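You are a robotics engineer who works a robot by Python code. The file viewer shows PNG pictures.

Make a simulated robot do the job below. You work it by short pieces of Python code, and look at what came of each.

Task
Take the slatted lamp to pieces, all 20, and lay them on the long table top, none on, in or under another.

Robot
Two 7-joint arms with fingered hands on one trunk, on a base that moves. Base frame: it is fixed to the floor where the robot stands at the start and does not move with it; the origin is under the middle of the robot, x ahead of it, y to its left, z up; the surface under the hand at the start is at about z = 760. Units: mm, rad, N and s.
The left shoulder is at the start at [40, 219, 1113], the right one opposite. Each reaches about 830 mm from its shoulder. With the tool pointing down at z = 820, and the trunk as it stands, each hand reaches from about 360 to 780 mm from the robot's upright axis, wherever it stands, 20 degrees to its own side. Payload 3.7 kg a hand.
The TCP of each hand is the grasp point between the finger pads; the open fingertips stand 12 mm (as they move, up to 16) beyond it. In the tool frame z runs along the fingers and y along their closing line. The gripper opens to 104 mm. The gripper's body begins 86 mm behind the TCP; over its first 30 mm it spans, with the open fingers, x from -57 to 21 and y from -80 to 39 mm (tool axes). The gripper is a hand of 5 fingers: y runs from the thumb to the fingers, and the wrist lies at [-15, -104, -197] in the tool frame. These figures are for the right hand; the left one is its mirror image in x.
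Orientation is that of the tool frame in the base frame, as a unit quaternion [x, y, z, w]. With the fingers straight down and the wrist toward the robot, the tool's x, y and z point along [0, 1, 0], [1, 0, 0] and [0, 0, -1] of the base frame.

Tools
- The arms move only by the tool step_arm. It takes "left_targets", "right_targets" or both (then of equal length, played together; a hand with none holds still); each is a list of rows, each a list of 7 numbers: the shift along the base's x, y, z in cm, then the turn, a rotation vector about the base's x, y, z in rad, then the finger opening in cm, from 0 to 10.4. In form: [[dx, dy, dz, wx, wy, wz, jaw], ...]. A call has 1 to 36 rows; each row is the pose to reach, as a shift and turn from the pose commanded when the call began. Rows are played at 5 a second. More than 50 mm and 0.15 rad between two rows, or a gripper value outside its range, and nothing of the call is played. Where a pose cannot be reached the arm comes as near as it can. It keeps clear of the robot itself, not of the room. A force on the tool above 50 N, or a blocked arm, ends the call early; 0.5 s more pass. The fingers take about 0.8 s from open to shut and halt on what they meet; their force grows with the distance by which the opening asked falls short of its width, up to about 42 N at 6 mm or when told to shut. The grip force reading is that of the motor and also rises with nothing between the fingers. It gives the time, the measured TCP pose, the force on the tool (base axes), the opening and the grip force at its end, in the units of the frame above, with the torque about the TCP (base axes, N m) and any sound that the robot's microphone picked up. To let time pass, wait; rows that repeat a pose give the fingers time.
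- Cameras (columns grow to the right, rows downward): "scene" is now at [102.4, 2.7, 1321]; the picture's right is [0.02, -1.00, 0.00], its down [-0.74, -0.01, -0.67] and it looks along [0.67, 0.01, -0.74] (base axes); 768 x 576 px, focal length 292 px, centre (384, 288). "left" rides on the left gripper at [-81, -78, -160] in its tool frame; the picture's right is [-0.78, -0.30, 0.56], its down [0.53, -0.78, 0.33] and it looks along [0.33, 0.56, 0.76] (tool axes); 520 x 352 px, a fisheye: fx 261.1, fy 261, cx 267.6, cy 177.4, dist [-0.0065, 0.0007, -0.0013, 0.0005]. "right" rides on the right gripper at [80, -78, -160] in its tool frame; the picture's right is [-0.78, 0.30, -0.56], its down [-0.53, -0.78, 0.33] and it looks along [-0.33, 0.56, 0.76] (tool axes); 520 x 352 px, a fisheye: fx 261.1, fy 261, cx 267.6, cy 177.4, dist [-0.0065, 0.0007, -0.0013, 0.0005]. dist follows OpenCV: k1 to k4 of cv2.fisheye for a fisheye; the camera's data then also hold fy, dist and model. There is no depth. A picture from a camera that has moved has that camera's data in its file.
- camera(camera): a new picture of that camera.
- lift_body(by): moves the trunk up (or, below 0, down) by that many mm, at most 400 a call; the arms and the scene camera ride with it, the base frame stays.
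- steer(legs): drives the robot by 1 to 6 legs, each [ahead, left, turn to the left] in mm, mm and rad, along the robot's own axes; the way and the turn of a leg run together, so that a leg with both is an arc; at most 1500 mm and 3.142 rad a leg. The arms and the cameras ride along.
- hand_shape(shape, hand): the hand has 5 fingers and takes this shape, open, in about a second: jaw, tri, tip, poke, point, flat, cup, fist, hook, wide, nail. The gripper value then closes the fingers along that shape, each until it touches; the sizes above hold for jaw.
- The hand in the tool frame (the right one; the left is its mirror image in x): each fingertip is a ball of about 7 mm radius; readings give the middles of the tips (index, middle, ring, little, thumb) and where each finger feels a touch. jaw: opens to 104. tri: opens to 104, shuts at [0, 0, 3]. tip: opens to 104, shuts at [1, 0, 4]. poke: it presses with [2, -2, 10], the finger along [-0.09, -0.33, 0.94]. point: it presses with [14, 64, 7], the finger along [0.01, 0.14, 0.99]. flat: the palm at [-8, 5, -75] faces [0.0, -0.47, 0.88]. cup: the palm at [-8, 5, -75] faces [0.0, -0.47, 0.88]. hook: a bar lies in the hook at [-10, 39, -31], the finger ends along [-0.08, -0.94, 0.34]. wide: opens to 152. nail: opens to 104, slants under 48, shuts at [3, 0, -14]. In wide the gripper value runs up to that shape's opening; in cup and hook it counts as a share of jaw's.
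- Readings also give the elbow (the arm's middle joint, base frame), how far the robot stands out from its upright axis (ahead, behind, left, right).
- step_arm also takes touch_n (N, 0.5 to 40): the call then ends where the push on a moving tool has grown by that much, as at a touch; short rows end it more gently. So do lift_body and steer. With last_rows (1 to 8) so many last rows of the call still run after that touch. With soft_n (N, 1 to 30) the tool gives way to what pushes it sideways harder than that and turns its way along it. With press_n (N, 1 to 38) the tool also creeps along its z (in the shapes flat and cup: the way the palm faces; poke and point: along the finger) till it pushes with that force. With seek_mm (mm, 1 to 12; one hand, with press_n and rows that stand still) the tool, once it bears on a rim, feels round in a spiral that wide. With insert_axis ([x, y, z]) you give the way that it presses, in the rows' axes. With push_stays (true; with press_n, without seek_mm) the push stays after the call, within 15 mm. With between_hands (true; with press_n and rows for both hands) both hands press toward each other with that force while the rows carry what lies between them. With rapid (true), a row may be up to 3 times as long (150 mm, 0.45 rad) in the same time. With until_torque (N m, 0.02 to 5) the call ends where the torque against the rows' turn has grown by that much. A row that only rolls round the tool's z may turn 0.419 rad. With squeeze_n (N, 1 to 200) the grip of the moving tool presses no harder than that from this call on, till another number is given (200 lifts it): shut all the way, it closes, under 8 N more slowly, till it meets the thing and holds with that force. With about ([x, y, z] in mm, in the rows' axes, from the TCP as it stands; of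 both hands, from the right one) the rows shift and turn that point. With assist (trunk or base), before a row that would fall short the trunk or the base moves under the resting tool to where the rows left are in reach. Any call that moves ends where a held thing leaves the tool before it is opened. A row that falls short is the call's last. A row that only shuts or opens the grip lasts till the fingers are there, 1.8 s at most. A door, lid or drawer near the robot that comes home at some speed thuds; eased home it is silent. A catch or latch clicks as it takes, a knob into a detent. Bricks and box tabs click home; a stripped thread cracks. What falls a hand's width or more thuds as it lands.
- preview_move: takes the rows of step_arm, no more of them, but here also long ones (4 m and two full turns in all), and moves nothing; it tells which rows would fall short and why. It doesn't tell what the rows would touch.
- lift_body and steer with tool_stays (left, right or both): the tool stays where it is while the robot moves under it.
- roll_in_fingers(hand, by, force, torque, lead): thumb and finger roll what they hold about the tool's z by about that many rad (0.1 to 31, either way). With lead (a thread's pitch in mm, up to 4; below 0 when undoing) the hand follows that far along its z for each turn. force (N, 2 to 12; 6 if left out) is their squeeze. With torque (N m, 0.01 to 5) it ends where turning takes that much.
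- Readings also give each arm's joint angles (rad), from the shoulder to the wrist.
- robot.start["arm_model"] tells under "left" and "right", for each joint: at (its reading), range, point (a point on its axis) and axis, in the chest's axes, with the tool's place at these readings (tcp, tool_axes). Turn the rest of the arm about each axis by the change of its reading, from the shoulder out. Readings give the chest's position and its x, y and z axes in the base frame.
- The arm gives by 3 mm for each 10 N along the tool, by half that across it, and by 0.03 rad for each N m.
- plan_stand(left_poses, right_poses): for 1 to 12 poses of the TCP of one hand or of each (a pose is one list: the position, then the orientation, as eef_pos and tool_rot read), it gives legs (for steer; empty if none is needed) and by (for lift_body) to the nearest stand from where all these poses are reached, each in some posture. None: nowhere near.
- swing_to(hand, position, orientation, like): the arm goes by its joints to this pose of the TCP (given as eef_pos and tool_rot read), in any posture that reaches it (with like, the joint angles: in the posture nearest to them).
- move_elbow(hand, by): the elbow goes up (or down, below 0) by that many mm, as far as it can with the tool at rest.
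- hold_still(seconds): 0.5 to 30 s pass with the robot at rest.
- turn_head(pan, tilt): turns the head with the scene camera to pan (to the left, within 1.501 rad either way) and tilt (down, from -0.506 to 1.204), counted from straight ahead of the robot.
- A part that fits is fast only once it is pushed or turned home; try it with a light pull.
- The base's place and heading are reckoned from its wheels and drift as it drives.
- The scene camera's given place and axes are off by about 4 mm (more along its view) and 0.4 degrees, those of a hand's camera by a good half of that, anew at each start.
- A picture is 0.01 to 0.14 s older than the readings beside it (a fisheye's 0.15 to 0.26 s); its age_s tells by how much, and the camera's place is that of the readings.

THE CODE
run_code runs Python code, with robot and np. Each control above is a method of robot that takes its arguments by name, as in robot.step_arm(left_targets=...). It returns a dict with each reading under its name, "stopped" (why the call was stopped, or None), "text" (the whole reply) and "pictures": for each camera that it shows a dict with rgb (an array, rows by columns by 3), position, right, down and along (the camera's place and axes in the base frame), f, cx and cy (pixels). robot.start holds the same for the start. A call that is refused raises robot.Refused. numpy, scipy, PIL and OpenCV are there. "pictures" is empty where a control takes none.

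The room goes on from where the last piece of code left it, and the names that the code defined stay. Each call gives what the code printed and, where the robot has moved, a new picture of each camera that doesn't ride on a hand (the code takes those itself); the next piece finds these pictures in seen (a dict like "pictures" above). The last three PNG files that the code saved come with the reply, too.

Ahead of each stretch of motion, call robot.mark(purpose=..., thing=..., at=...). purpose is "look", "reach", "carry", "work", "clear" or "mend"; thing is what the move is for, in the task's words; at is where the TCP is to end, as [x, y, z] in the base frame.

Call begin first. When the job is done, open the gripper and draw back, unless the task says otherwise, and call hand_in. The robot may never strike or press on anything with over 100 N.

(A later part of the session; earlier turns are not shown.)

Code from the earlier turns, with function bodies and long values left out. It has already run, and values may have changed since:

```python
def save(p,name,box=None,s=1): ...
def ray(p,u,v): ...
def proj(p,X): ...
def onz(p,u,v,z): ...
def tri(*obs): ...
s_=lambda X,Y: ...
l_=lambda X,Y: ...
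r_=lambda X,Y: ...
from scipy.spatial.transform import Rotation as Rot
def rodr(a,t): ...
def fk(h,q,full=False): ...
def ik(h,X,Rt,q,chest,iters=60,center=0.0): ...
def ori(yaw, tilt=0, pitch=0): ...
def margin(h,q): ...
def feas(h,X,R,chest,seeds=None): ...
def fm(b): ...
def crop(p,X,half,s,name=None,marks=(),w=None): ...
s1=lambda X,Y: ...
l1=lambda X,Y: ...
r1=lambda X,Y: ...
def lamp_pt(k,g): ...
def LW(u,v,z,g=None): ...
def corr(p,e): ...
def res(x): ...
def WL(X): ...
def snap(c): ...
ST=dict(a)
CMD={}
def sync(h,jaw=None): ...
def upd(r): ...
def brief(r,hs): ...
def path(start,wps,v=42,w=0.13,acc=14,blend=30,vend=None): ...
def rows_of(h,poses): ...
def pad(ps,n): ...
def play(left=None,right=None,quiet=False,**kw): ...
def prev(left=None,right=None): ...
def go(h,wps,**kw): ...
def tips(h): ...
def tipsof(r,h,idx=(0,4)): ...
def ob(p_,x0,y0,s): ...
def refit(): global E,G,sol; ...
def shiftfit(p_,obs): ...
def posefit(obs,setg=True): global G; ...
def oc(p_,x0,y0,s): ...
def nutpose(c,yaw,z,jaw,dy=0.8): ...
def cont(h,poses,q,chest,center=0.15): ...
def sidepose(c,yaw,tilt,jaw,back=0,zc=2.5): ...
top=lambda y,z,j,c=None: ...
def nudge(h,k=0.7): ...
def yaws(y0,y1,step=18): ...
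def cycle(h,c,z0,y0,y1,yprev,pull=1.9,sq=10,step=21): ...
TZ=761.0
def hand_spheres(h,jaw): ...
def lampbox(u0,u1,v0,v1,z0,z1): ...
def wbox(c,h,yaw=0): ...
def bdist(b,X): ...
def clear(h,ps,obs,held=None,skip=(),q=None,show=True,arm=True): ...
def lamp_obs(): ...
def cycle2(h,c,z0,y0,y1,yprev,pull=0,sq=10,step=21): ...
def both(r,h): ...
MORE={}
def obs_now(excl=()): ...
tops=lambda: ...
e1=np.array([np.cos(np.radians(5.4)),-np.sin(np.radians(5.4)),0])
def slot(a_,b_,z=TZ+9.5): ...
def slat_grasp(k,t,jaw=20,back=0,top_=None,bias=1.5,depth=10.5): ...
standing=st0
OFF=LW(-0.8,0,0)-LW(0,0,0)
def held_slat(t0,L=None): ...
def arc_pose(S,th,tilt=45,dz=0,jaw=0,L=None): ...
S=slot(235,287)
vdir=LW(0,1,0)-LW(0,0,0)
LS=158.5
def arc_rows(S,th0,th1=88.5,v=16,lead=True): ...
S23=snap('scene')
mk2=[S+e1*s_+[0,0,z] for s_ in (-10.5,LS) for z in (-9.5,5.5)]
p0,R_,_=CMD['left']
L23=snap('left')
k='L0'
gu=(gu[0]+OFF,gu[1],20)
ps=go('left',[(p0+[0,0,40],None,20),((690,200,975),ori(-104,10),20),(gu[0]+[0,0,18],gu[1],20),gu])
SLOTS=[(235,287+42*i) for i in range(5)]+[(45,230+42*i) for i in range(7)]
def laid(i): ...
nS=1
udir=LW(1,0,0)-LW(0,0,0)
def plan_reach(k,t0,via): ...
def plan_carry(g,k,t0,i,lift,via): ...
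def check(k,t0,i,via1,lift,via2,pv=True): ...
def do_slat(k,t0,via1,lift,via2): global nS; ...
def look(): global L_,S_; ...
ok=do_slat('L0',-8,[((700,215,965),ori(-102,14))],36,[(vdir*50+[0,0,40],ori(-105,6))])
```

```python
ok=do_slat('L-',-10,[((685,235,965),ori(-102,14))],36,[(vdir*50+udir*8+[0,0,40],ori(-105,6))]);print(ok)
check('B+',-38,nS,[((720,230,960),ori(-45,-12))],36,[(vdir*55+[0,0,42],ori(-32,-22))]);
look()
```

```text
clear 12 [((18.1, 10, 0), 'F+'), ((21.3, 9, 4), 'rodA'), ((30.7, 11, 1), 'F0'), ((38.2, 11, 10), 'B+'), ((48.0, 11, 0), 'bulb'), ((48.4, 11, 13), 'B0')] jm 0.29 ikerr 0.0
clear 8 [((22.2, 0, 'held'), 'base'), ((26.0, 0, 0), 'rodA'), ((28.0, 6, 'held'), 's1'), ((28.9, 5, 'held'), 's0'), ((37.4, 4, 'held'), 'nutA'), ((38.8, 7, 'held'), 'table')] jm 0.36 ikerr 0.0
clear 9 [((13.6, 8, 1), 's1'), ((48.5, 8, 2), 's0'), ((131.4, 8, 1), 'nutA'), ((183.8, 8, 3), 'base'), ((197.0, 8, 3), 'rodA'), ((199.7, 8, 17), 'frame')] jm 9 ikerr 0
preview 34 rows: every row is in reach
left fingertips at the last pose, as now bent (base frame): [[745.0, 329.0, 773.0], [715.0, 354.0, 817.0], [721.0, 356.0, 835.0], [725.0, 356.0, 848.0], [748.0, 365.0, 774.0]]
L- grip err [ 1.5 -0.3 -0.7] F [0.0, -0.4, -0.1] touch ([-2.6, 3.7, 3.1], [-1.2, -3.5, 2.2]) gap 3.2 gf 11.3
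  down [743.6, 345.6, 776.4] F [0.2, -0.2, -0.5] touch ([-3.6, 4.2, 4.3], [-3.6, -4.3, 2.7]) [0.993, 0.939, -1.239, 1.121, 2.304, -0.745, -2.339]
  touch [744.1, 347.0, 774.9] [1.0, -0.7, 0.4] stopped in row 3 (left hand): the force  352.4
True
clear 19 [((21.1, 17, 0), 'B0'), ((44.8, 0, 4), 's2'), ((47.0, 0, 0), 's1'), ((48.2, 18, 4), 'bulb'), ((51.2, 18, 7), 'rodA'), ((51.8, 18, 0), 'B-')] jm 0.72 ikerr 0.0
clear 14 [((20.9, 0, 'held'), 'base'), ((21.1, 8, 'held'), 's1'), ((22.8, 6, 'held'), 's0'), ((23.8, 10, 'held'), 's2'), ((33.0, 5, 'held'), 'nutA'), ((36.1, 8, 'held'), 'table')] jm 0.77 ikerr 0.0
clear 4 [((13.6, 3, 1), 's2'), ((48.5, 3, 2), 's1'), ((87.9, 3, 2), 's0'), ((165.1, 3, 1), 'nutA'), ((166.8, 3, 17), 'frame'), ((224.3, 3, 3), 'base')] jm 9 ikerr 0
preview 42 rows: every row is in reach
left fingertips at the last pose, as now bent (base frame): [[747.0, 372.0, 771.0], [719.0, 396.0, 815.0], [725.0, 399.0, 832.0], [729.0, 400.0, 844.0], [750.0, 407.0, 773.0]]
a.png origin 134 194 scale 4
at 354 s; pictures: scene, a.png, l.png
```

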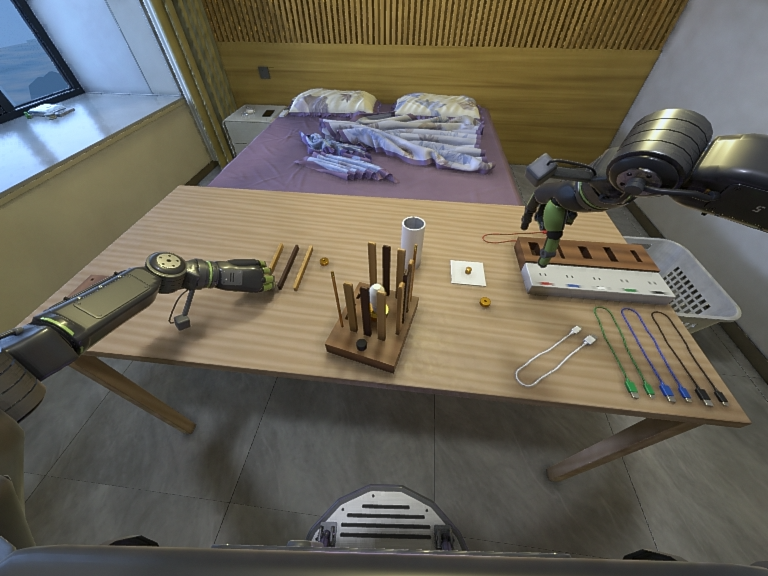

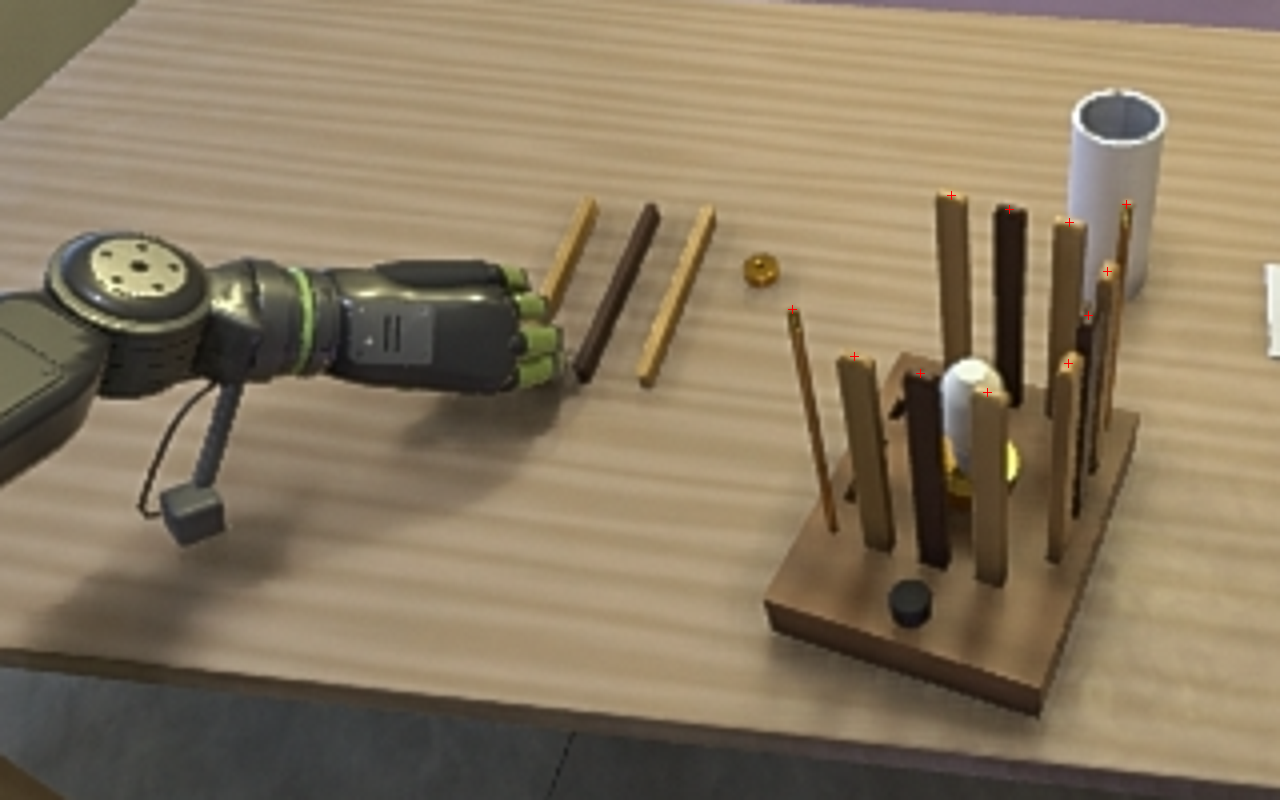

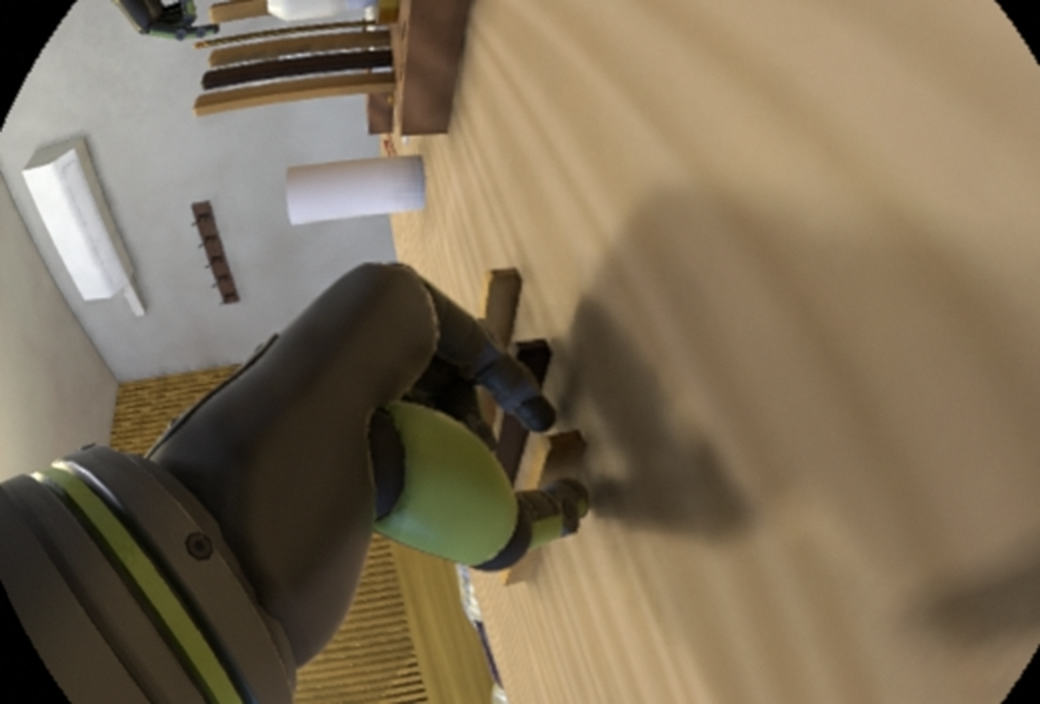

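```python
slat_grasp.__defaults__=(20,0,None,0.8,10.5)
_do=do_slat
def minclear(k,t0,i,via1,lift,via2):
    g,p1=plan_reach(k,t0,via1);S,p2=plan_carry(g,k,t0,i,lift,via2)
    def dense(ps):
        out=[]
        for a_,b_ in zip(ps[:-1],ps[1:]):
            for f in (0,.33,.66):
                out.append((a_[0]+f*(b_[0]-a_[0]),(Rot.from_rotvec(f*Rot.from_matrix(b_[1]@a_[1].T).as_rotvec())*Rot.from_matrix(a_[1])).as_matrix(),a_[2]))
        return out
    n=next(j for j in range(len(p2)-1,0,-1) if p2[j][0][2]>arc_pose(S,(45 if t0<=5 else 55)-t0,dz=12)[0][2])
    o1,_=clear('left',dense(p1[2:]),obs_now([k]),show=False,arm=False);o2,_=clear('left',dense(p2[3:n]),obs_now([k]),held=held_slat(t0),show=False,arm=False)
    m1=min(o1.items(),key=lambda kv:kv[1][0]);m2=min(o2.items(),key=lambda kv:kv[1][0]);print(k,'dense',m1,m2);return min(m1[1][0],m2[1][0])
def safe_slat(k,t0,via1,lift,via2,lim=8):
    if minclear(k,t0,nS,via1,lift,via2)<lim:print('too tight');return False
    return do_slat(k,t0,via1,lift,via2)
ok=safe_slat('B+',-38,[((720,230,960),ori(-45,-12))],38,[(vdir*55+[0,0,52],ori(-32,-20))]);print(ok)
look()
```

```text
B+ dense ('B0', (20.5, 53, 0)) ('base', (25.5, 0, 'held'))
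clear 19 [((20.5, 18, 0), 'B0'), ((44.8, 0, 4), 's2'), ((47.0, 0, 0), 's1'), ((48.0, 18, 4), 'bulb'), ((51.1, 17, 0), 'B-'), ((51.1, 18, 7), 'rodA')] jm 0.72 ikerr 0.0
clear 14 [((25.5, 0, 'held'), 'base'), ((27.1, 11, 'held'), 's2'), ((27.5, 8, 'held'), 's1'), ((31.6, 6, 'held'), 's0'), ((39.7, 0, 'held'), 'B0'), ((41.6, 5, 'held'), 'nutA')] jm 0.76 ikerr 0.0
clear 4 [((13.6, 3, 1), 's2'), ((48.5, 3, 2), 's1'), ((87.9, 3, 2), 's0'), ((165.1, 3, 1), 'nutA'), ((166.8, 3, 17), 'frame'), ((224.3, 3, 3), 'base')] jm 9 ikerr 0
preview 42 rows: every row is in reach
left fingertips at the last pose, as now bent (base frame): [[747.0, 372.0, 771.0], [719.0, 396.0, 815.0], [725.0, 399.0, 832.0], [729.0, 400.0, 844.0], [750.0, 407.0, 773.0]]
B+ grip err [-0.5  1.8 -0.5] F [0.2, 0.1, 0.8] touch ([-1.4, 3.2, 3.4], [-0.3, -4.8, 2.9]) gap 2.0 gf 11.2
  down [746.7, 389.4, 773.9] F [-0.5, 1.5, 0.1] touch ([-1.6, 3.3, 3.9], [0.2, -4.9, 3.3]) [0.991, 0.922, -1.19, 0.949, 2.361, -0.883, -2.463]
  touch [746.6, 391.1, 772.2] [0.3, 0.4, 0.7] stopped in row 3 (left hand): the force  367.2
True
a.png origin 134 194 scale 4
at 368 s; pictures: scene, a.png, l.png
```

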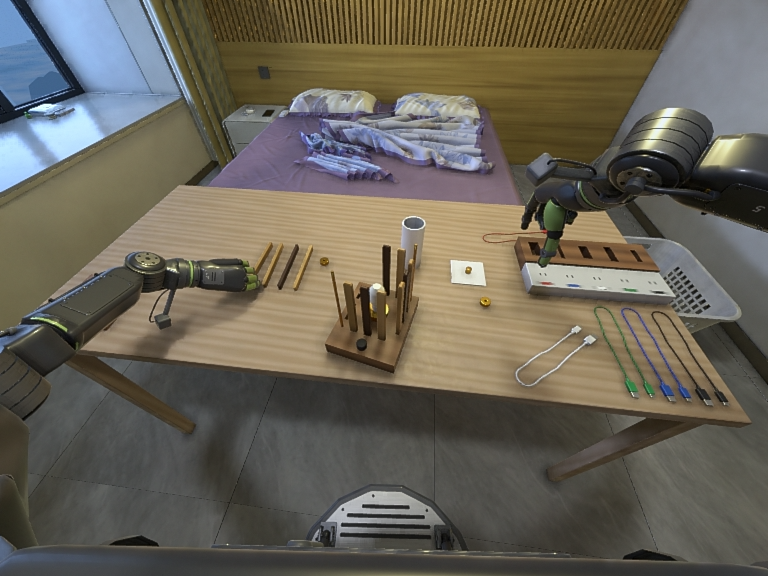

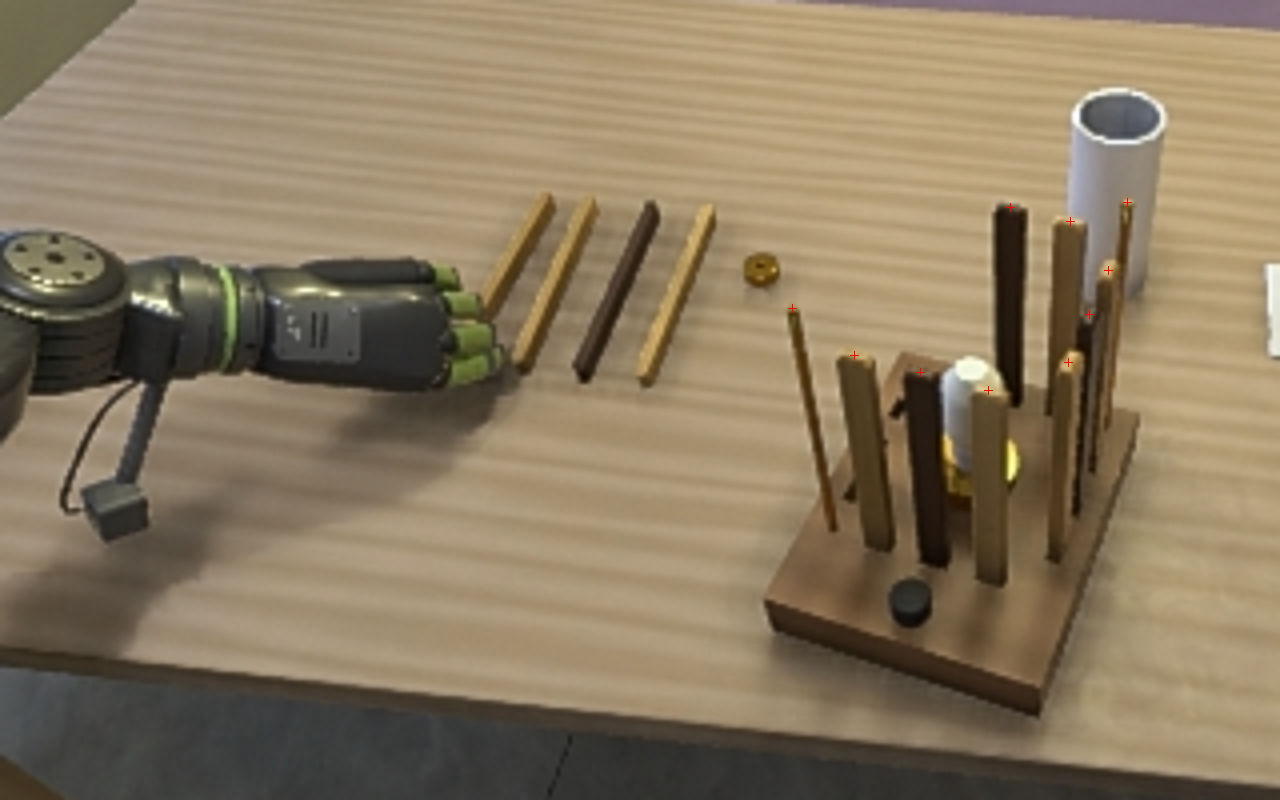

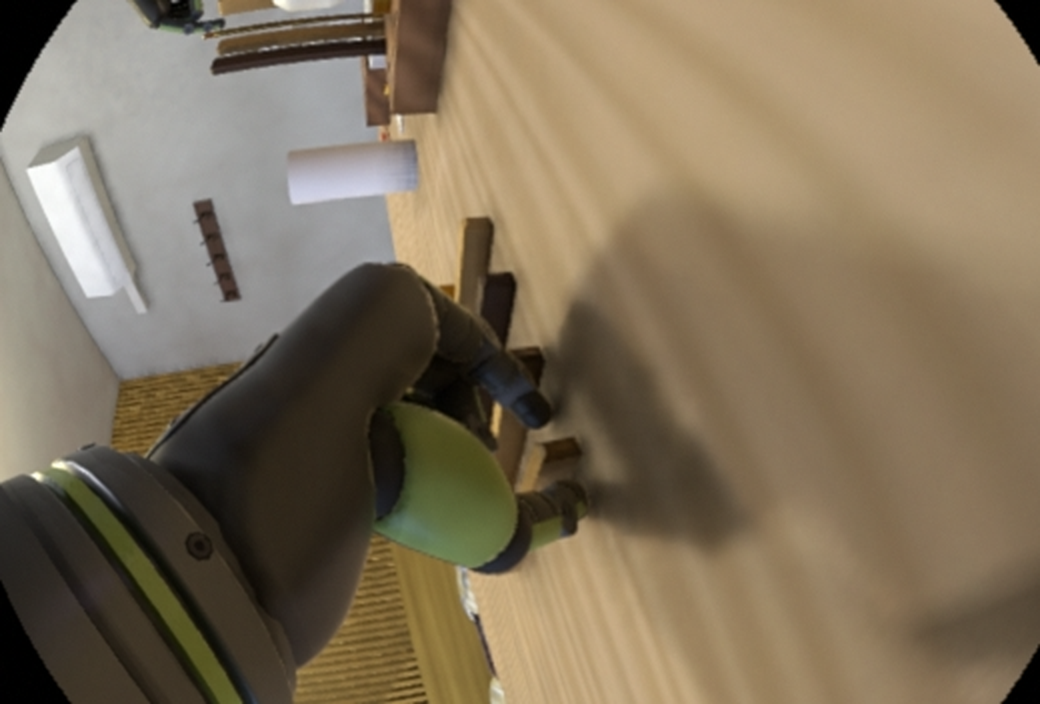

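```python
ok=safe_slat('B0',-38,[((720,220,965),ori(-42,-14))],38,[(vdir*85+[0,0,52],ori(-32,-20))]);print(ok)
minclear('B-',-38,nS,[((715,200,970),ori(-42,-14))],38,[(vdir*105+[0,0,60],ori(-30,-24)),(np.array([-70,245,10]),ori(-70,18))])
check('B-',-38,nS,[((715,200,970),ori(-42,-14))],38,[(vdir*105+[0,0,60],ori(-30,-24)),(np.array([-70,245,10]),ori(-70,18))]);
look()
```

```text
B0 dense ('B-', (20.5, 53, 0)) ('base', (25.5, 0, 'held'))
clear 19 [((20.5, 18, 0), 'B-'), ((42.9, 0, 4), 's3'), ((44.8, 0, 0), 's2'), ((46.0, 18, 4), 'bulb'), ((50.0, 17, 4), 'R+'), ((50.9, 18, 7), 'rodA')] jm 0.69 ikerr 0.0
clear 14 [((25.5, 0, 'held'), 'base'), ((26.9, 9, 'held'), 's2'), ((27.2, 11, 'held'), 's3'), ((29.1, 7, 'held'), 's1'), ((32.6, 6, 'held'), 's0'), ((32.8, 0, 'held'), 'sock')] jm 0.76 ikerr 0.0
clear 4 [((13.6, 3, 1), 's3'), ((48.5, 3, 2), 's2'), ((87.9, 3, 2), 's1'), ((127.9, 3, 11), 's0'), ((132.4, 3, 18), 'frame'), ((199.4, 3, 11), 'nutA')] jm 9 ikerr 0
preview 42 rows: every row is in reach
left fingertips at the last pose, as now bent (base frame): [[752.0, 412.0, 772.0], [722.0, 436.0, 815.0], [729.0, 439.0, 833.0], [731.0, 440.0, 846.0], [754.0, 447.0, 773.0]]
B0 grip err [ 1.1 -1.7 -1.5] F [0.1, -1.2, -0.1] touch ([-1.5, 2.0, 3.7], [-0.4, -6.5, 3.6]) gap 2.7 gf 11.5
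  down [751.7, 430.5, 774.9] F [-0.6, 0.7, 0.0] touch ([-3.6, 3.0, 4.4], [-2.1, -4.5, 2.8]) [1.014, 0.885, -1.154, 0.754, 2.382, -1.014, -2.557]
  touch [751.3, 429.9, 772.5] [0.2, 0.2, 0.9] stopped in row 3 (left hand): the force  381.6
True
B- dense ('R+', (18.2, 53, 4)) ('sock', (28.8, 0, 'held'))
clear 19 [((18.2, 18, 4), 'R+'), ((21.2, 18, 0), 'rodB'), ((31.6, 18, 5), 'R0'), ((44.5, 0, 4), 's4'), ((45.7, 0, 0), 's3'), ((47.5, 18, 4), 'bulb')] jm 0.67 ikerr 0.0
clear 15 [((28.8, 0, 'held'), 'sock'), ((29.8, 0, 'held'), 'base'), ((31.1, 14, 'held'), 'table'), ((35.0, 0, 'held'), 'bulb'), ((51.8, 11, 'held'), 's0'), ((63.3, 10, 3), 'rodA')] jm 0.26 ikerr 0.0
clear 3 [((44.4, 1, 1), 'base'), ((81.5, 0, 13), 'rodA'), ((94.7, 0, 13), 'F+'), ((94.7, 2, 11), 'knob'), ((117.6, 0, 12), 'F0'), ((135.7, 2, 12), 'sock')] jm 9 ikerr 0
preview 42 rows: every row is in reach
left fingertips at the last pose, as now bent (base frame): [[539.0, 207.0, 773.0], [511.0, 231.0, 818.0], [517.0, 234.0, 835.0], [522.0, 235.0, 847.0], [544.0, 242.0, 774.0]]
a.png origin 134 193 scale 4
at 383 s; pictures: scene, a.png, l.png
```

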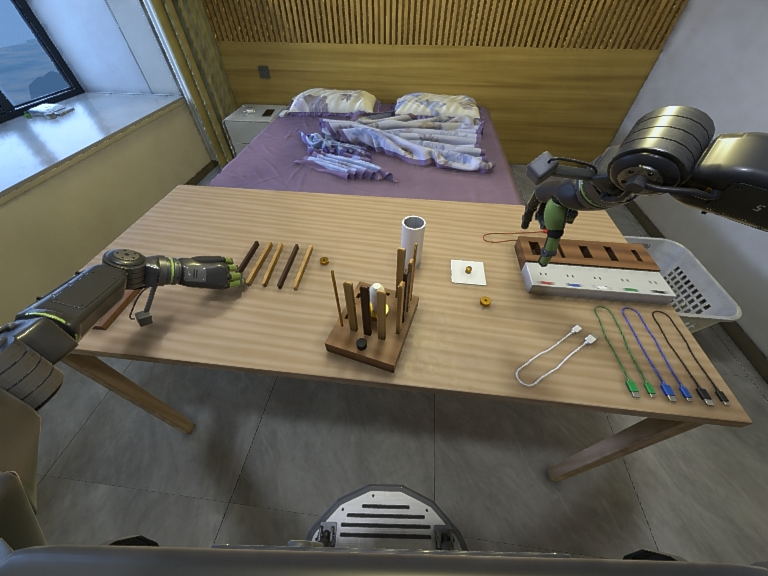

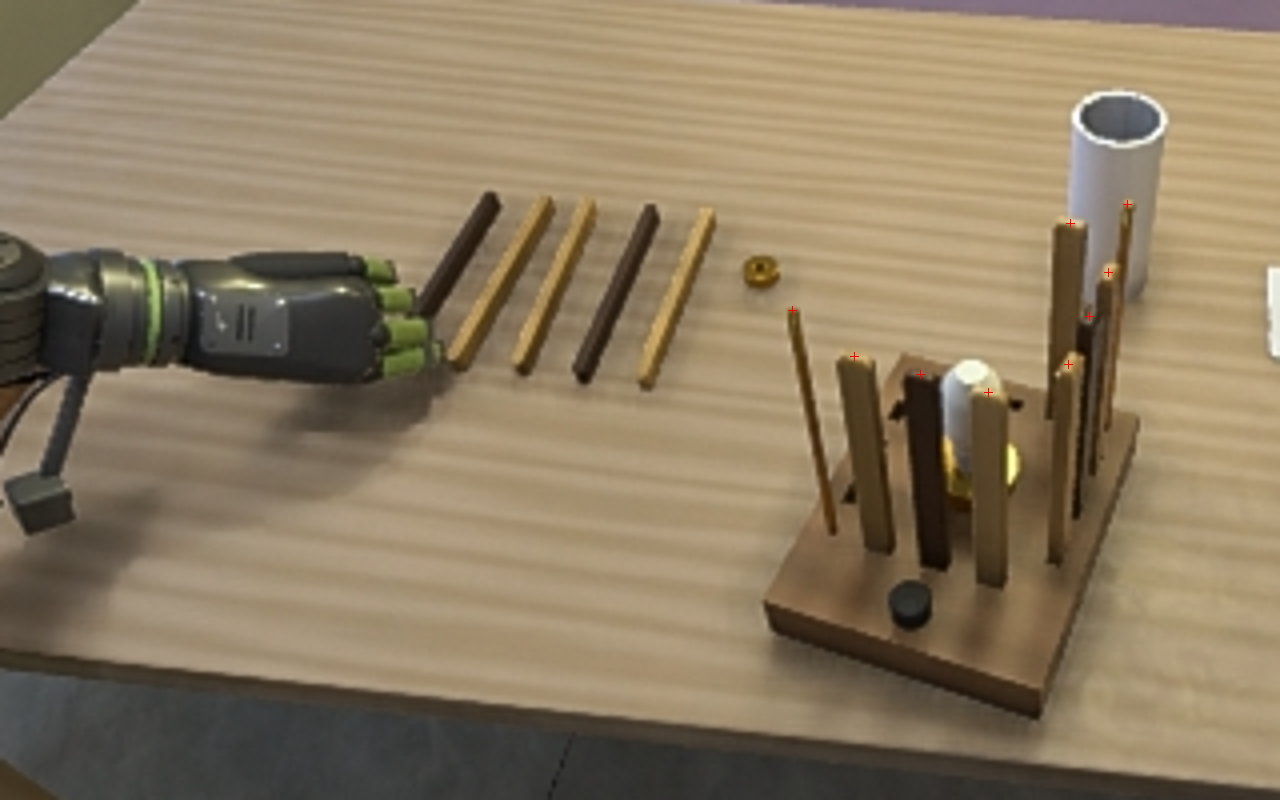

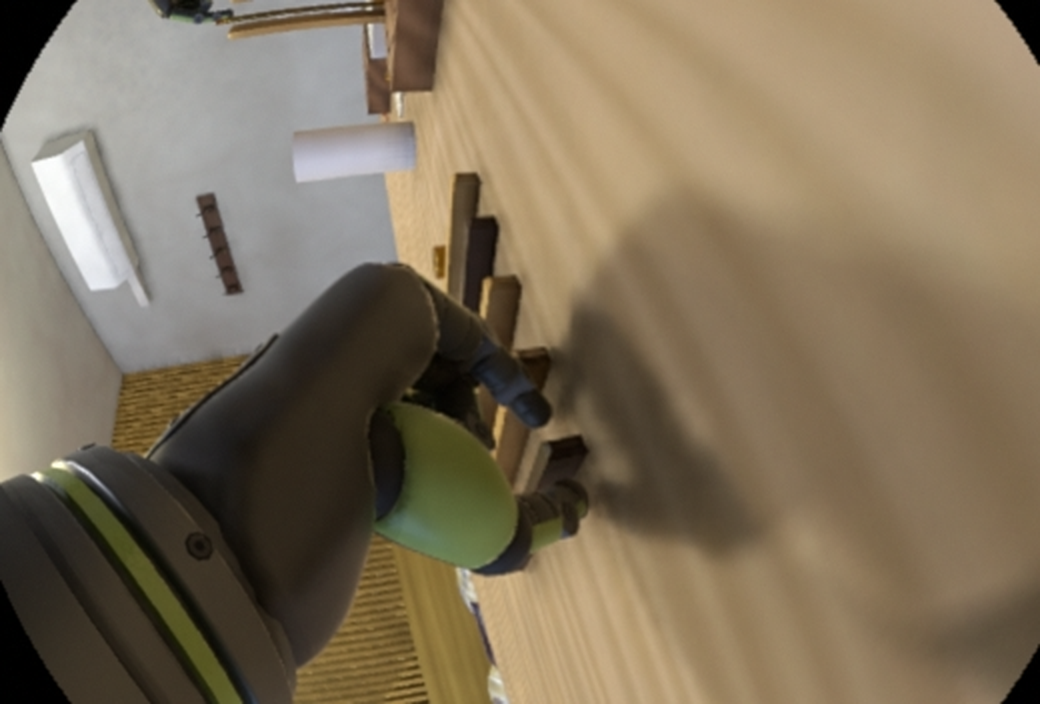

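```python
SLOTS=SLOTS[:5]+[(45,250+42*i) for i in range(7)]
ok=safe_slat('B-',-38,[((715,200,970),ori(-42,-14))],38,[(vdir*105+[0,0,60],ori(-30,-24)),(np.array([-70,255,10]),ori(-70,18))]);print(ok)
args=('F+',18,nS,[((560,215,985),ori(-45,26))],40,[(-udir*30+vdir*4+[0,0,52],ori(-22,19)),(-udir*36+vdir*70+[0,0,52],ori(-48,30))])
minclear(*args);check(*args)
look()
```

```text
B- dense ('R+', (18.2, 53, 4)) ('sock', (28.8, 0, 'held'))
clear 19 [((18.2, 18, 4), 'R+'), ((21.2, 18, 0), 'rodB'), ((31.6, 18, 5), 'R0'), ((44.5, 0, 4), 's4'), ((45.7, 0, 0), 's3'), ((47.5, 18, 4), 'bulb')] jm 0.67 ikerr 0.0
clear 15 [((28.8, 0, 'held'), 'sock'), ((29.8, 0, 'held'), 'base'), ((31.1, 14, 'held'), 'table'), ((35.0, 0, 'held'), 'bulb'), ((45.8, 12, 'held'), 's0'), ((63.5, 0, 'held'), 'rodB')] jm 0.28 ikerr 0.0
clear 3 [((60.6, 2, 2), 'base'), ((96.1, 0, 13), 'rodA'), ((111.5, 0, 13), 'F+'), ((113.7, 2, 11), 'knob'), ((135.5, 0, 12), 'F0'), ((150.4, 2, 12), 'sock')] jm 9 ikerr 0
preview 42 rows: every row is in reach
left fingertips at the last pose, as now bent (base frame): [[541.0, 227.0, 773.0], [513.0, 250.0, 818.0], [519.0, 254.0, 835.0], [524.0, 255.0, 847.0], [546.0, 262.0, 774.0]]
B- grip err [-0.4 -1.3  0.8] F [-0.5, -0.2, -1.1] touch ([-1.0, 3.8, 2.9], [-1.0, -3.8, 2.4]) gap 6.0 gf 10.7
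  down [541.0, 246.1, 775.9] F [0.5, -0.8, -0.3] touch ([-0.7, 4.9, 3.8], [-0.1, -4.4, 3.2]) [1.206, 1.339, -1.878, 2.105, 1.264, -0.098, -1.183]
  touch [541.6, 246.3, 770.9] [1.5, 1.1, 1.8] stopped in row 3 (left hand): the force  395.5
True
F+ dense ('rodA', (13.2, 41, 9)) ('rodA', (18.5, 2, 'held'))
clear 15 [((10.4, 14, 9), 'rodA'), ((20.0, 14, 1), 'F0'), ((47.5, 14, 2), 'F-'), ((48.7, 14, 0), 'bulb'), ((52.0, 0, 4), 's5'), ((66.2, 0, 4), 'table')] jm 0.1 ikerr 0.0
clear 11 [((18.9, 1, 'held'), 'rodA'), ((32.1, 0, 'held'), 'knob'), ((33.4, 0, 'held'), 'base'), ((34.2, 0, 'held'), 'F0'), ((35.6, 9, 'held'), 's5'), ((37.3, 10, 'held'), 's0')] jm 0.15 ikerr 0.0
clear 13 [((13.6, 12, 1), 's5'), ((95.7, 12, 11), 'base'), ((104.9, 0, 11), 'rodA'), ((154.4, 12, 11), 'knob'), ((154.6, 3, 0), 's0'), ((156.4, 3, 4), 's1')] jm 9 ikerr 0
preview 44 rows: every row is in reach
left fingertips at the last pose, as now bent (base frame): [[548.0, 268.0, 773.0], [519.0, 292.0, 816.0], [525.0, 294.0, 833.0], [529.0, 295.0, 845.0], [550.0, 303.0, 774.0]]
a.png origin 134 194 scale 4
at 397 s; pictures: scene, a.png, l.png
```

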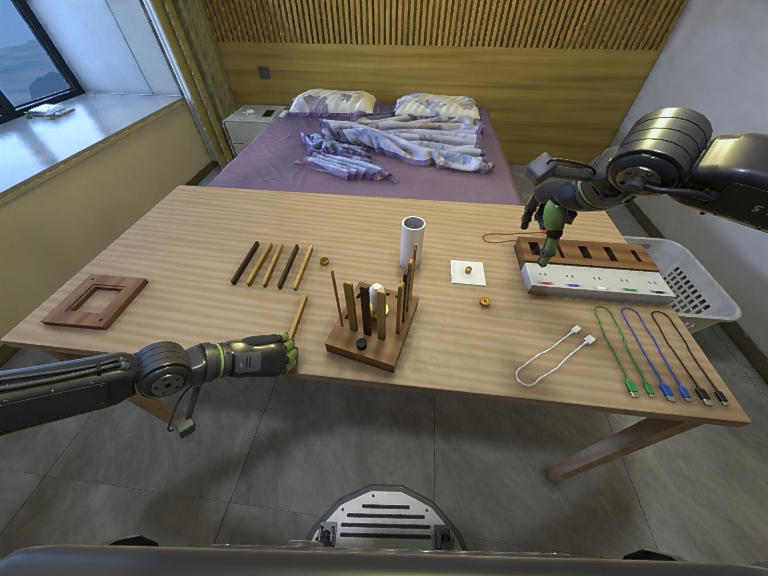

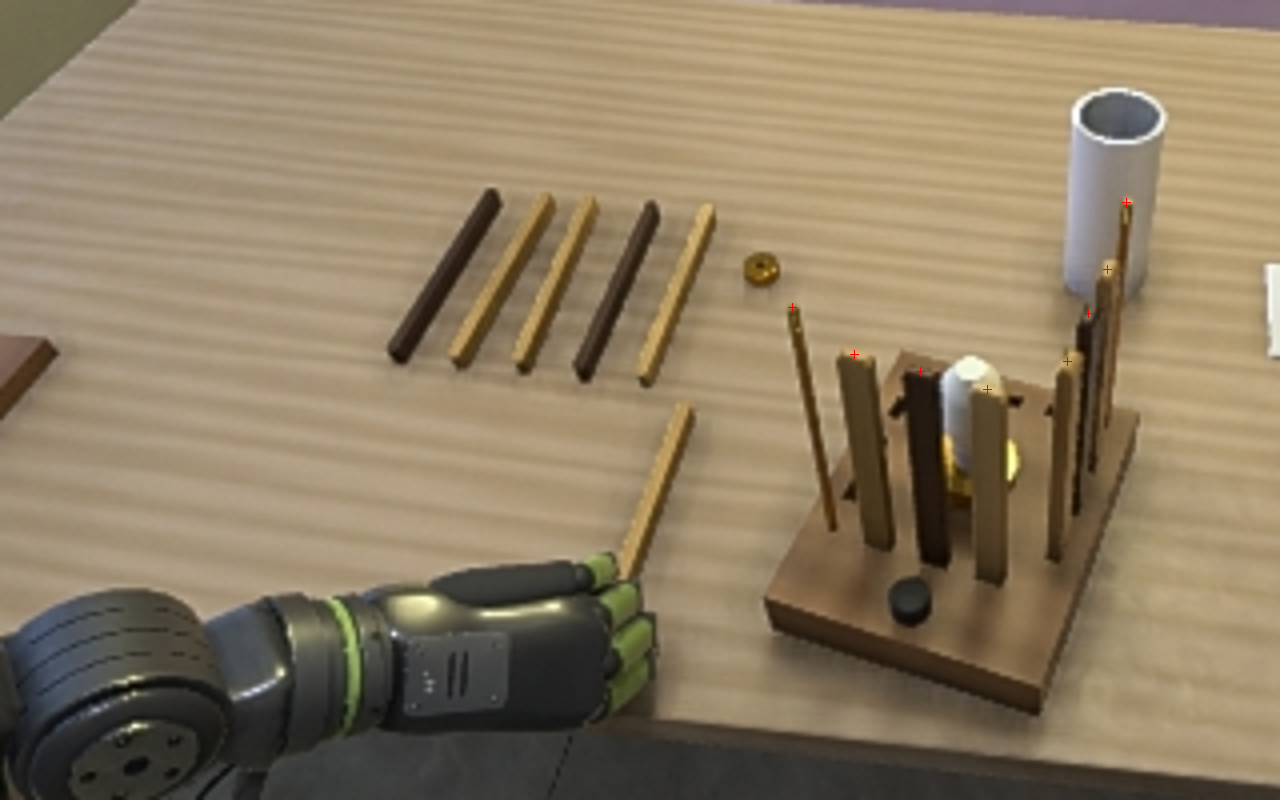

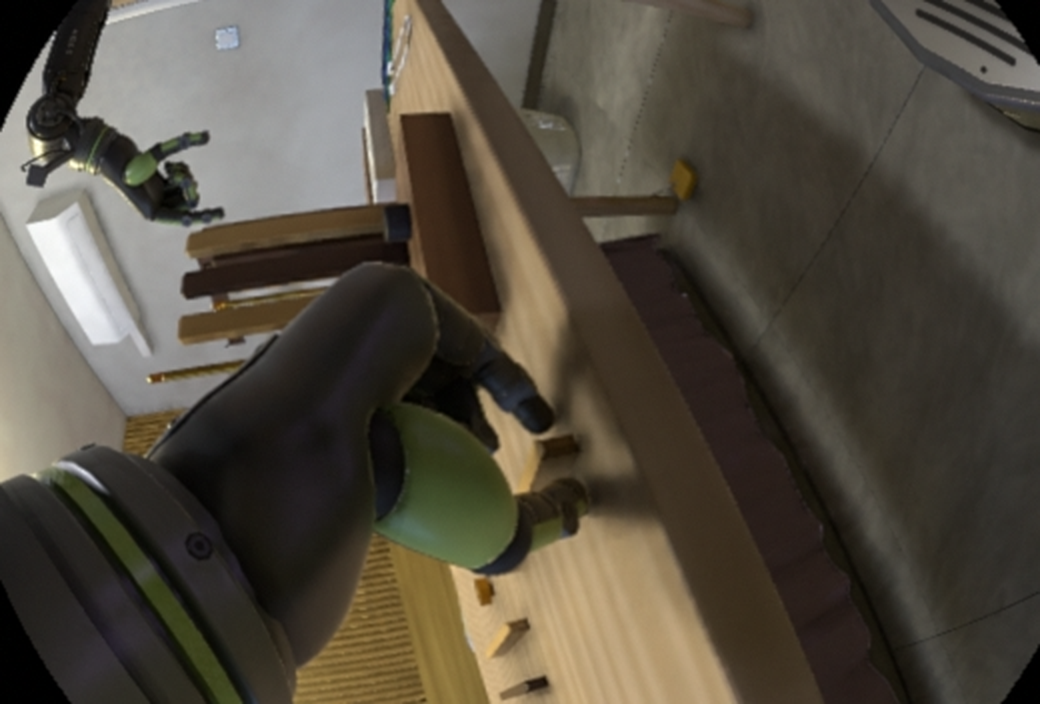

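```python
ok=safe_slat('F+',18,[((555,215,992),ori(-48,24))],40,[(-udir*30+vdir*4+[0,0,52],ori(-22,19)),(-udir*36+vdir*70+[0,0,52],ori(-48,30))]);print(ok)
args=('F0',4,nS,[((560,225,992),ori(-48,16))],48,[(-udir*30+vdir*24+[0,0,62],ori(-22,6)),(-udir*36+vdir*100+[0,0,60],ori(-45,16))])
minclear(*args);check(*args)
look()
```

```text
F+ dense ('rodA', (13.2, 41, 9)) ('rodA', (18.5, 2, 'held'))
clear 15 [((10.4, 14, 9), 'rodA'), ((20.0, 14, 1), 'F0'), ((47.5, 14, 2), 'F-'), ((48.7, 14, 0), 'bulb'), ((54.1, 0, 4), 's5'), ((68.4, 0, 4), 'table')] jm 0.11 ikerr 0.0
clear 11 [((18.9, 1, 'held'), 'rodA'), ((32.1, 0, 'held'), 'knob'), ((33.4, 0, 'held'), 'base'), ((34.2, 0, 'held'), 'F0'), ((35.6, 9, 'held'), 's5'), ((37.3, 10, 'held'), 's0')] jm 0.15 ikerr 0.0
clear 13 [((13.6, 12, 1), 's5'), ((95.7, 12, 11), 'base'), ((104.9, 0, 11), 'rodA'), ((154.4, 12, 11), 'knob'), ((154.6, 3, 0), 's0'), ((156.4, 3, 4), 's1')] jm 9 ikerr 0
preview 44 rows: every row is in reach
left fingertips at the last pose, as now bent (base frame): [[548.0, 268.0, 773.0], [519.0, 292.0, 816.0], [525.0, 294.0, 833.0], [529.0, 295.0, 845.0], [550.0, 303.0, 774.0]]
F+ grip err [ 0.6 -1.   1.2] F [-0.1, 0.5, 0.7] touch ([-1.8, 3.3, 3.9], [-0.6, -4.9, 3.4]) gap 4.2 gf 11.3
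  down [545.6, 284.3, 776.5] F [-0.5, -0.1, 0.7] touch ([-2.7, 3.3, 3.2], [-2.0, -4.6, 2.1]) [0.96, 1.41, -1.607, 2.026, 2.173, -0.173, -2.135]
  touch [546.6, 285.7, 772.9] [0.7, -0.7, 1.0] stopped in row 3 (left hand): the force  410.9
True
F0 dense ('rodA', (19.0, 44, 10)) ('rodA', (18.6, 4, 'held'))
clear 16 [((16.3, 15, 10), 'rodA'), ((20.4, 15, 0), 'F-'), ((46.8, 15, 0), 'bulb'), ((47.4, 15, 1), 'R-'), ((51.7, 15, 2), 'R0'), ((52.1, 0, 4), 's6')] jm 0.2 ikerr 0.0
clear 12 [((19.6, 1, 'held'), 'rodA'), ((23.8, 0, 'held'), 'knob'), ((34.1, 11, 'held'), 's1'), ((34.7, 10, 'held'), 's6'), ((39.7, 0, 'held'), 'F-'), ((40.1, 0, 'held'), 'base')] jm 0.28 ikerr 0.0
clear 12 [((13.6, 11, 1), 's6'), ((48.5, 11, 2), 's5'), ((134.4, 11, 11), 'base'), ((149.0, 0, 11), 'rodA'), ((155.8, 2, 0), 's1'), ((157.6, 2, 4), 's2')] jm 9 ikerr 0
preview 45 rows: every row is in reach
left fingertips at the last pose, as now bent (base frame): [[550.0, 311.0, 772.0], [523.0, 335.0, 816.0], [528.0, 338.0, 833.0], [532.0, 339.0, 845.0], [553.0, 346.0, 773.0]]
a.png origin 135 195 scale 4
at 412 s; pictures: scene, a.png, l.png
```

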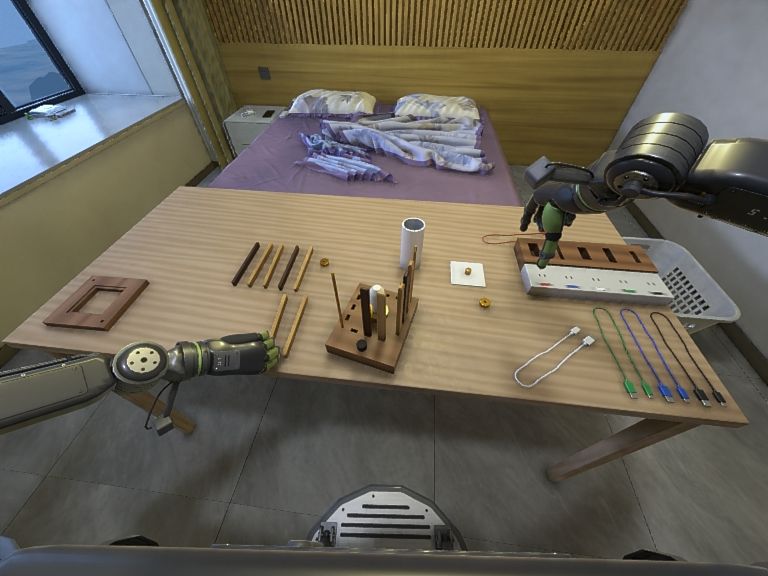

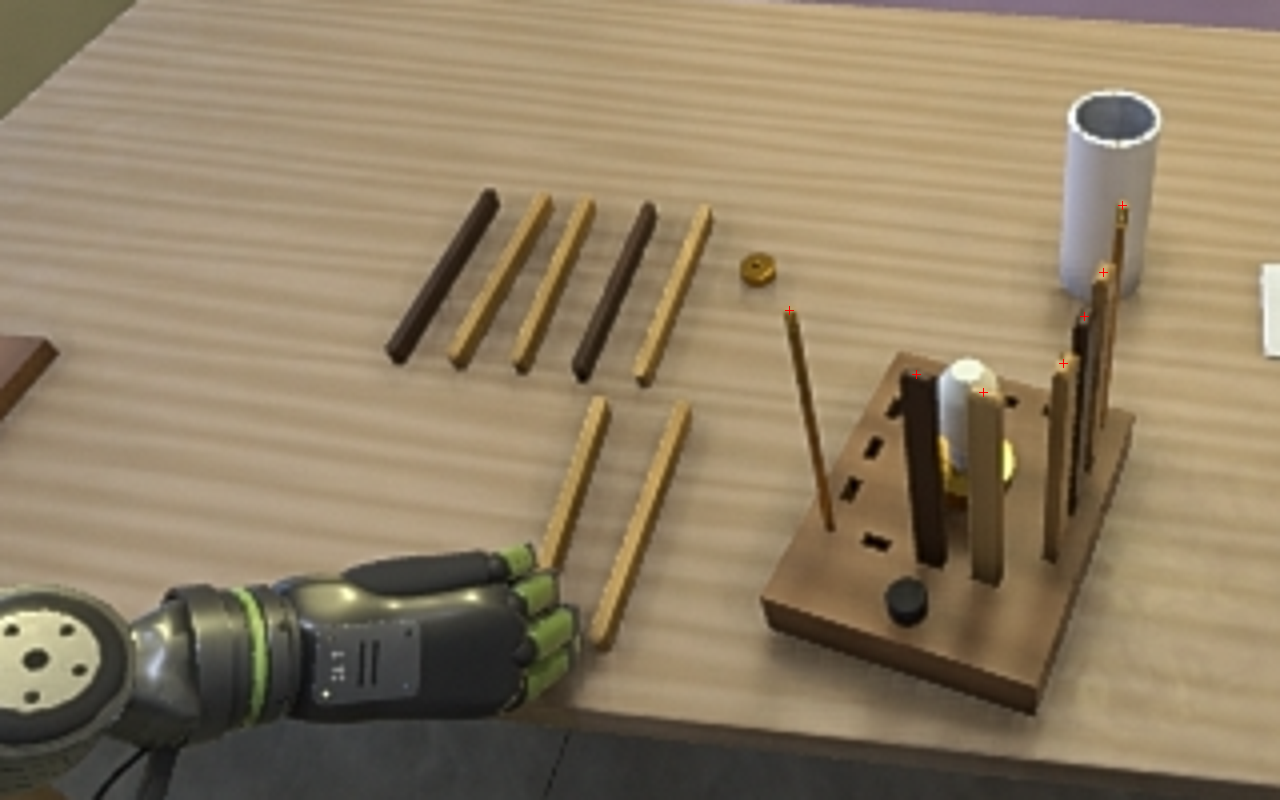

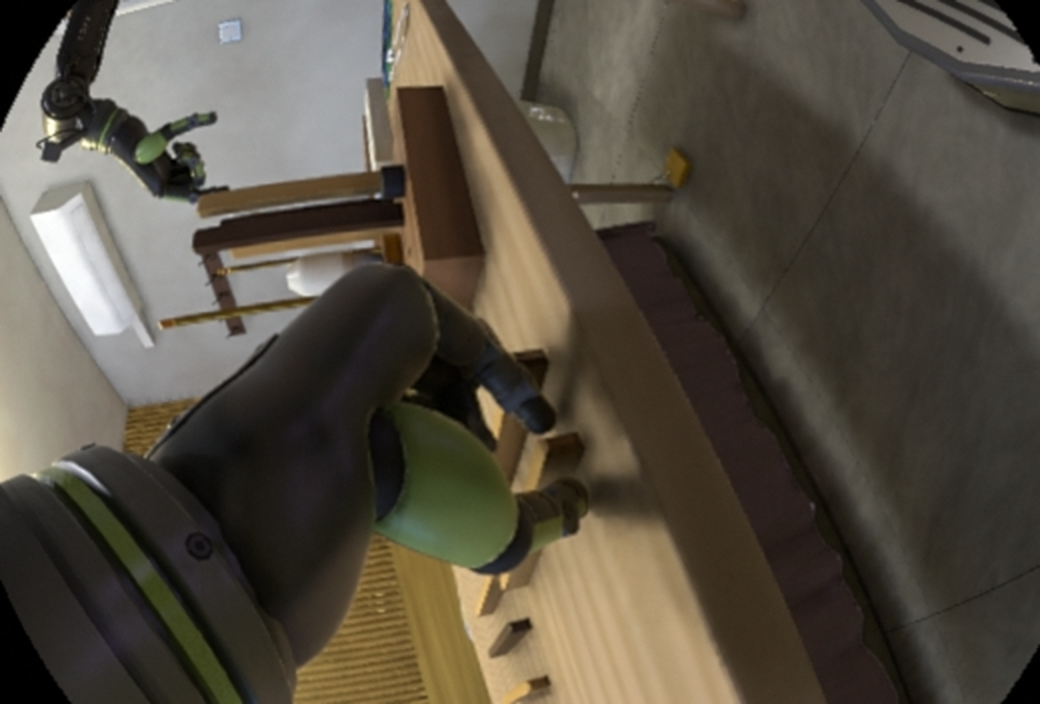

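```python
SLOTS=SLOTS[:7]+[(42,b_) for _,b_ in SLOTS[7:]]
ok=safe_slat('F0',4,[((560,225,995),ori(-48,16))],48,[(-udir*30+vdir*24+[0,0,62],ori(-22,6)),(-udir*36+vdir*100+[0,0,60],ori(-45,16))]);print(ok)
if ok:
    ok=safe_slat('F-',-12,[((555,225,998),ori(-45,6))],52,[(-udir*30+vdir*50+[0,0,66],ori(-22,-6)),(-udir*36+vdir*130+[0,0,62],ori(-42,8))]);print(ok)
look()
```

```text
F0 dense ('rodA', (19.0, 44, 10)) ('rodA', (18.6, 4, 'held'))
clear 16 [((16.3, 15, 10), 'rodA'), ((20.4, 15, 0), 'F-'), ((46.8, 15, 0), 'bulb'), ((47.4, 15, 1), 'R-'), ((51.7, 15, 2), 'R0'), ((52.5, 0, 4), 's6')] jm 0.2 ikerr 0.0
clear 12 [((19.6, 1, 'held'), 'rodA'), ((23.8, 0, 'held'), 'knob'), ((34.7, 10, 'held'), 's6'), ((35.8, 11, 'held'), 's1'), ((39.7, 0, 'held'), 'F-'), ((40.1, 0, 'held'), 'base')] jm 0.28 ikerr 0.0
clear 12 [((13.6, 11, 1), 's6'), ((49.3, 11, 2), 's5'), ((135.3, 11, 11), 'base'), ((149.6, 0, 11), 'rodA'), ((158.1, 2, 0), 's1'), ((159.9, 2, 4), 's2')] jm 9 ikerr 0
preview 45 rows: every row is in reach
left fingertips at the last pose, as now bent (base frame): [[547.0, 311.0, 772.0], [520.0, 335.0, 816.0], [525.0, 339.0, 833.0], [529.0, 339.0, 845.0], [550.0, 346.0, 773.0]]
F0 grip err [-0.9 -0.4 -1. ] F [0.6, 0.2, 1.1] touch ([-2.8, 3.0, 3.9], [-0.7, -4.3, 1.7]) gap 5.0 gf 11.4
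  down [545.0, 327.0, 776.4] F [0.4, 0.5, -0.6] touch ([-4.3, 2.7, 4.1], [-3.5, -5.0, 2.1]) [0.864, 1.471, -1.496, 1.932, 2.569, -0.307, -2.546]
  touch [546.6, 328.2, 773.5] [-0.8, 0.2, 1.3] stopped in row 3 (left hand): the force  425.8
True
F- dense ('R-', (18.4, 47, 0)) ('rodA', (16.7, 5, 'held'))
clear 17 [((18.4, 16, 0), 'R-'), ((26.2, 16, 10), 'rodA'), ((31.6, 16, 1), 'R0'), ((48.3, 16, 0), 'bulb'), ((51.8, 0, 4), 's7'), ((53.6, 0, 0), 's6')] jm 0.27 ikerr 0.0
clear 13 [((18.4, 2, 'held'), 'rodA'), ((23.1, 0, 'held'), 'knob'), ((34.4, 11, 'held'), 's7'), ((39.5, 12, 'held'), 's2'), ((40.2, 0, 'held'), 'base'), ((44.2, 12, 'held'), 'table')] jm 0.3 ikerr 0.0
clear 9 [((13.6, 8, 1), 's7'), ((49.3, 8, 2), 's6'), ((88.4, 8, 2), 's5'), ((165.0, 2, 0), 's2'), ((166.8, 2, 4), 's3'), ((168.4, 2, 0), 's1')] jm 9 ikerr 0
preview 44 rows: every row is in reach
left fingertips at the last pose, as now bent (base frame): [[553.0, 352.0, 773.0], [524.0, 377.0, 816.0], [529.0, 379.0, 834.0], [532.0, 382.0, 846.0], [555.0, 388.0, 773.0]]
F- grip err [ 0.3  0.1 -0.2] F [0.6, -0.5, -0.2] touch ([-1.6, 2.9, 5.7], [0.1, -5.0, 3.6]) gap 0.9 gf 11.1
  down [551.5, 372.4, 776.0] F [0.2, 0.1, 0.1] touch ([-0.8, 2.6, 3.7], [-1.0, -6.0, 3.7]) [0.841, 1.506, -1.473, 1.813, 2.772, -0.442, -2.759]
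  touch [551.1, 373.4, 771.5] [-1.1, -0.3, 0.3] stopped in row 3 (left hand): the force  440.0
True
a.png origin 135 194 scale 4
at 442 s; pictures: scene, a.png, l.png
```

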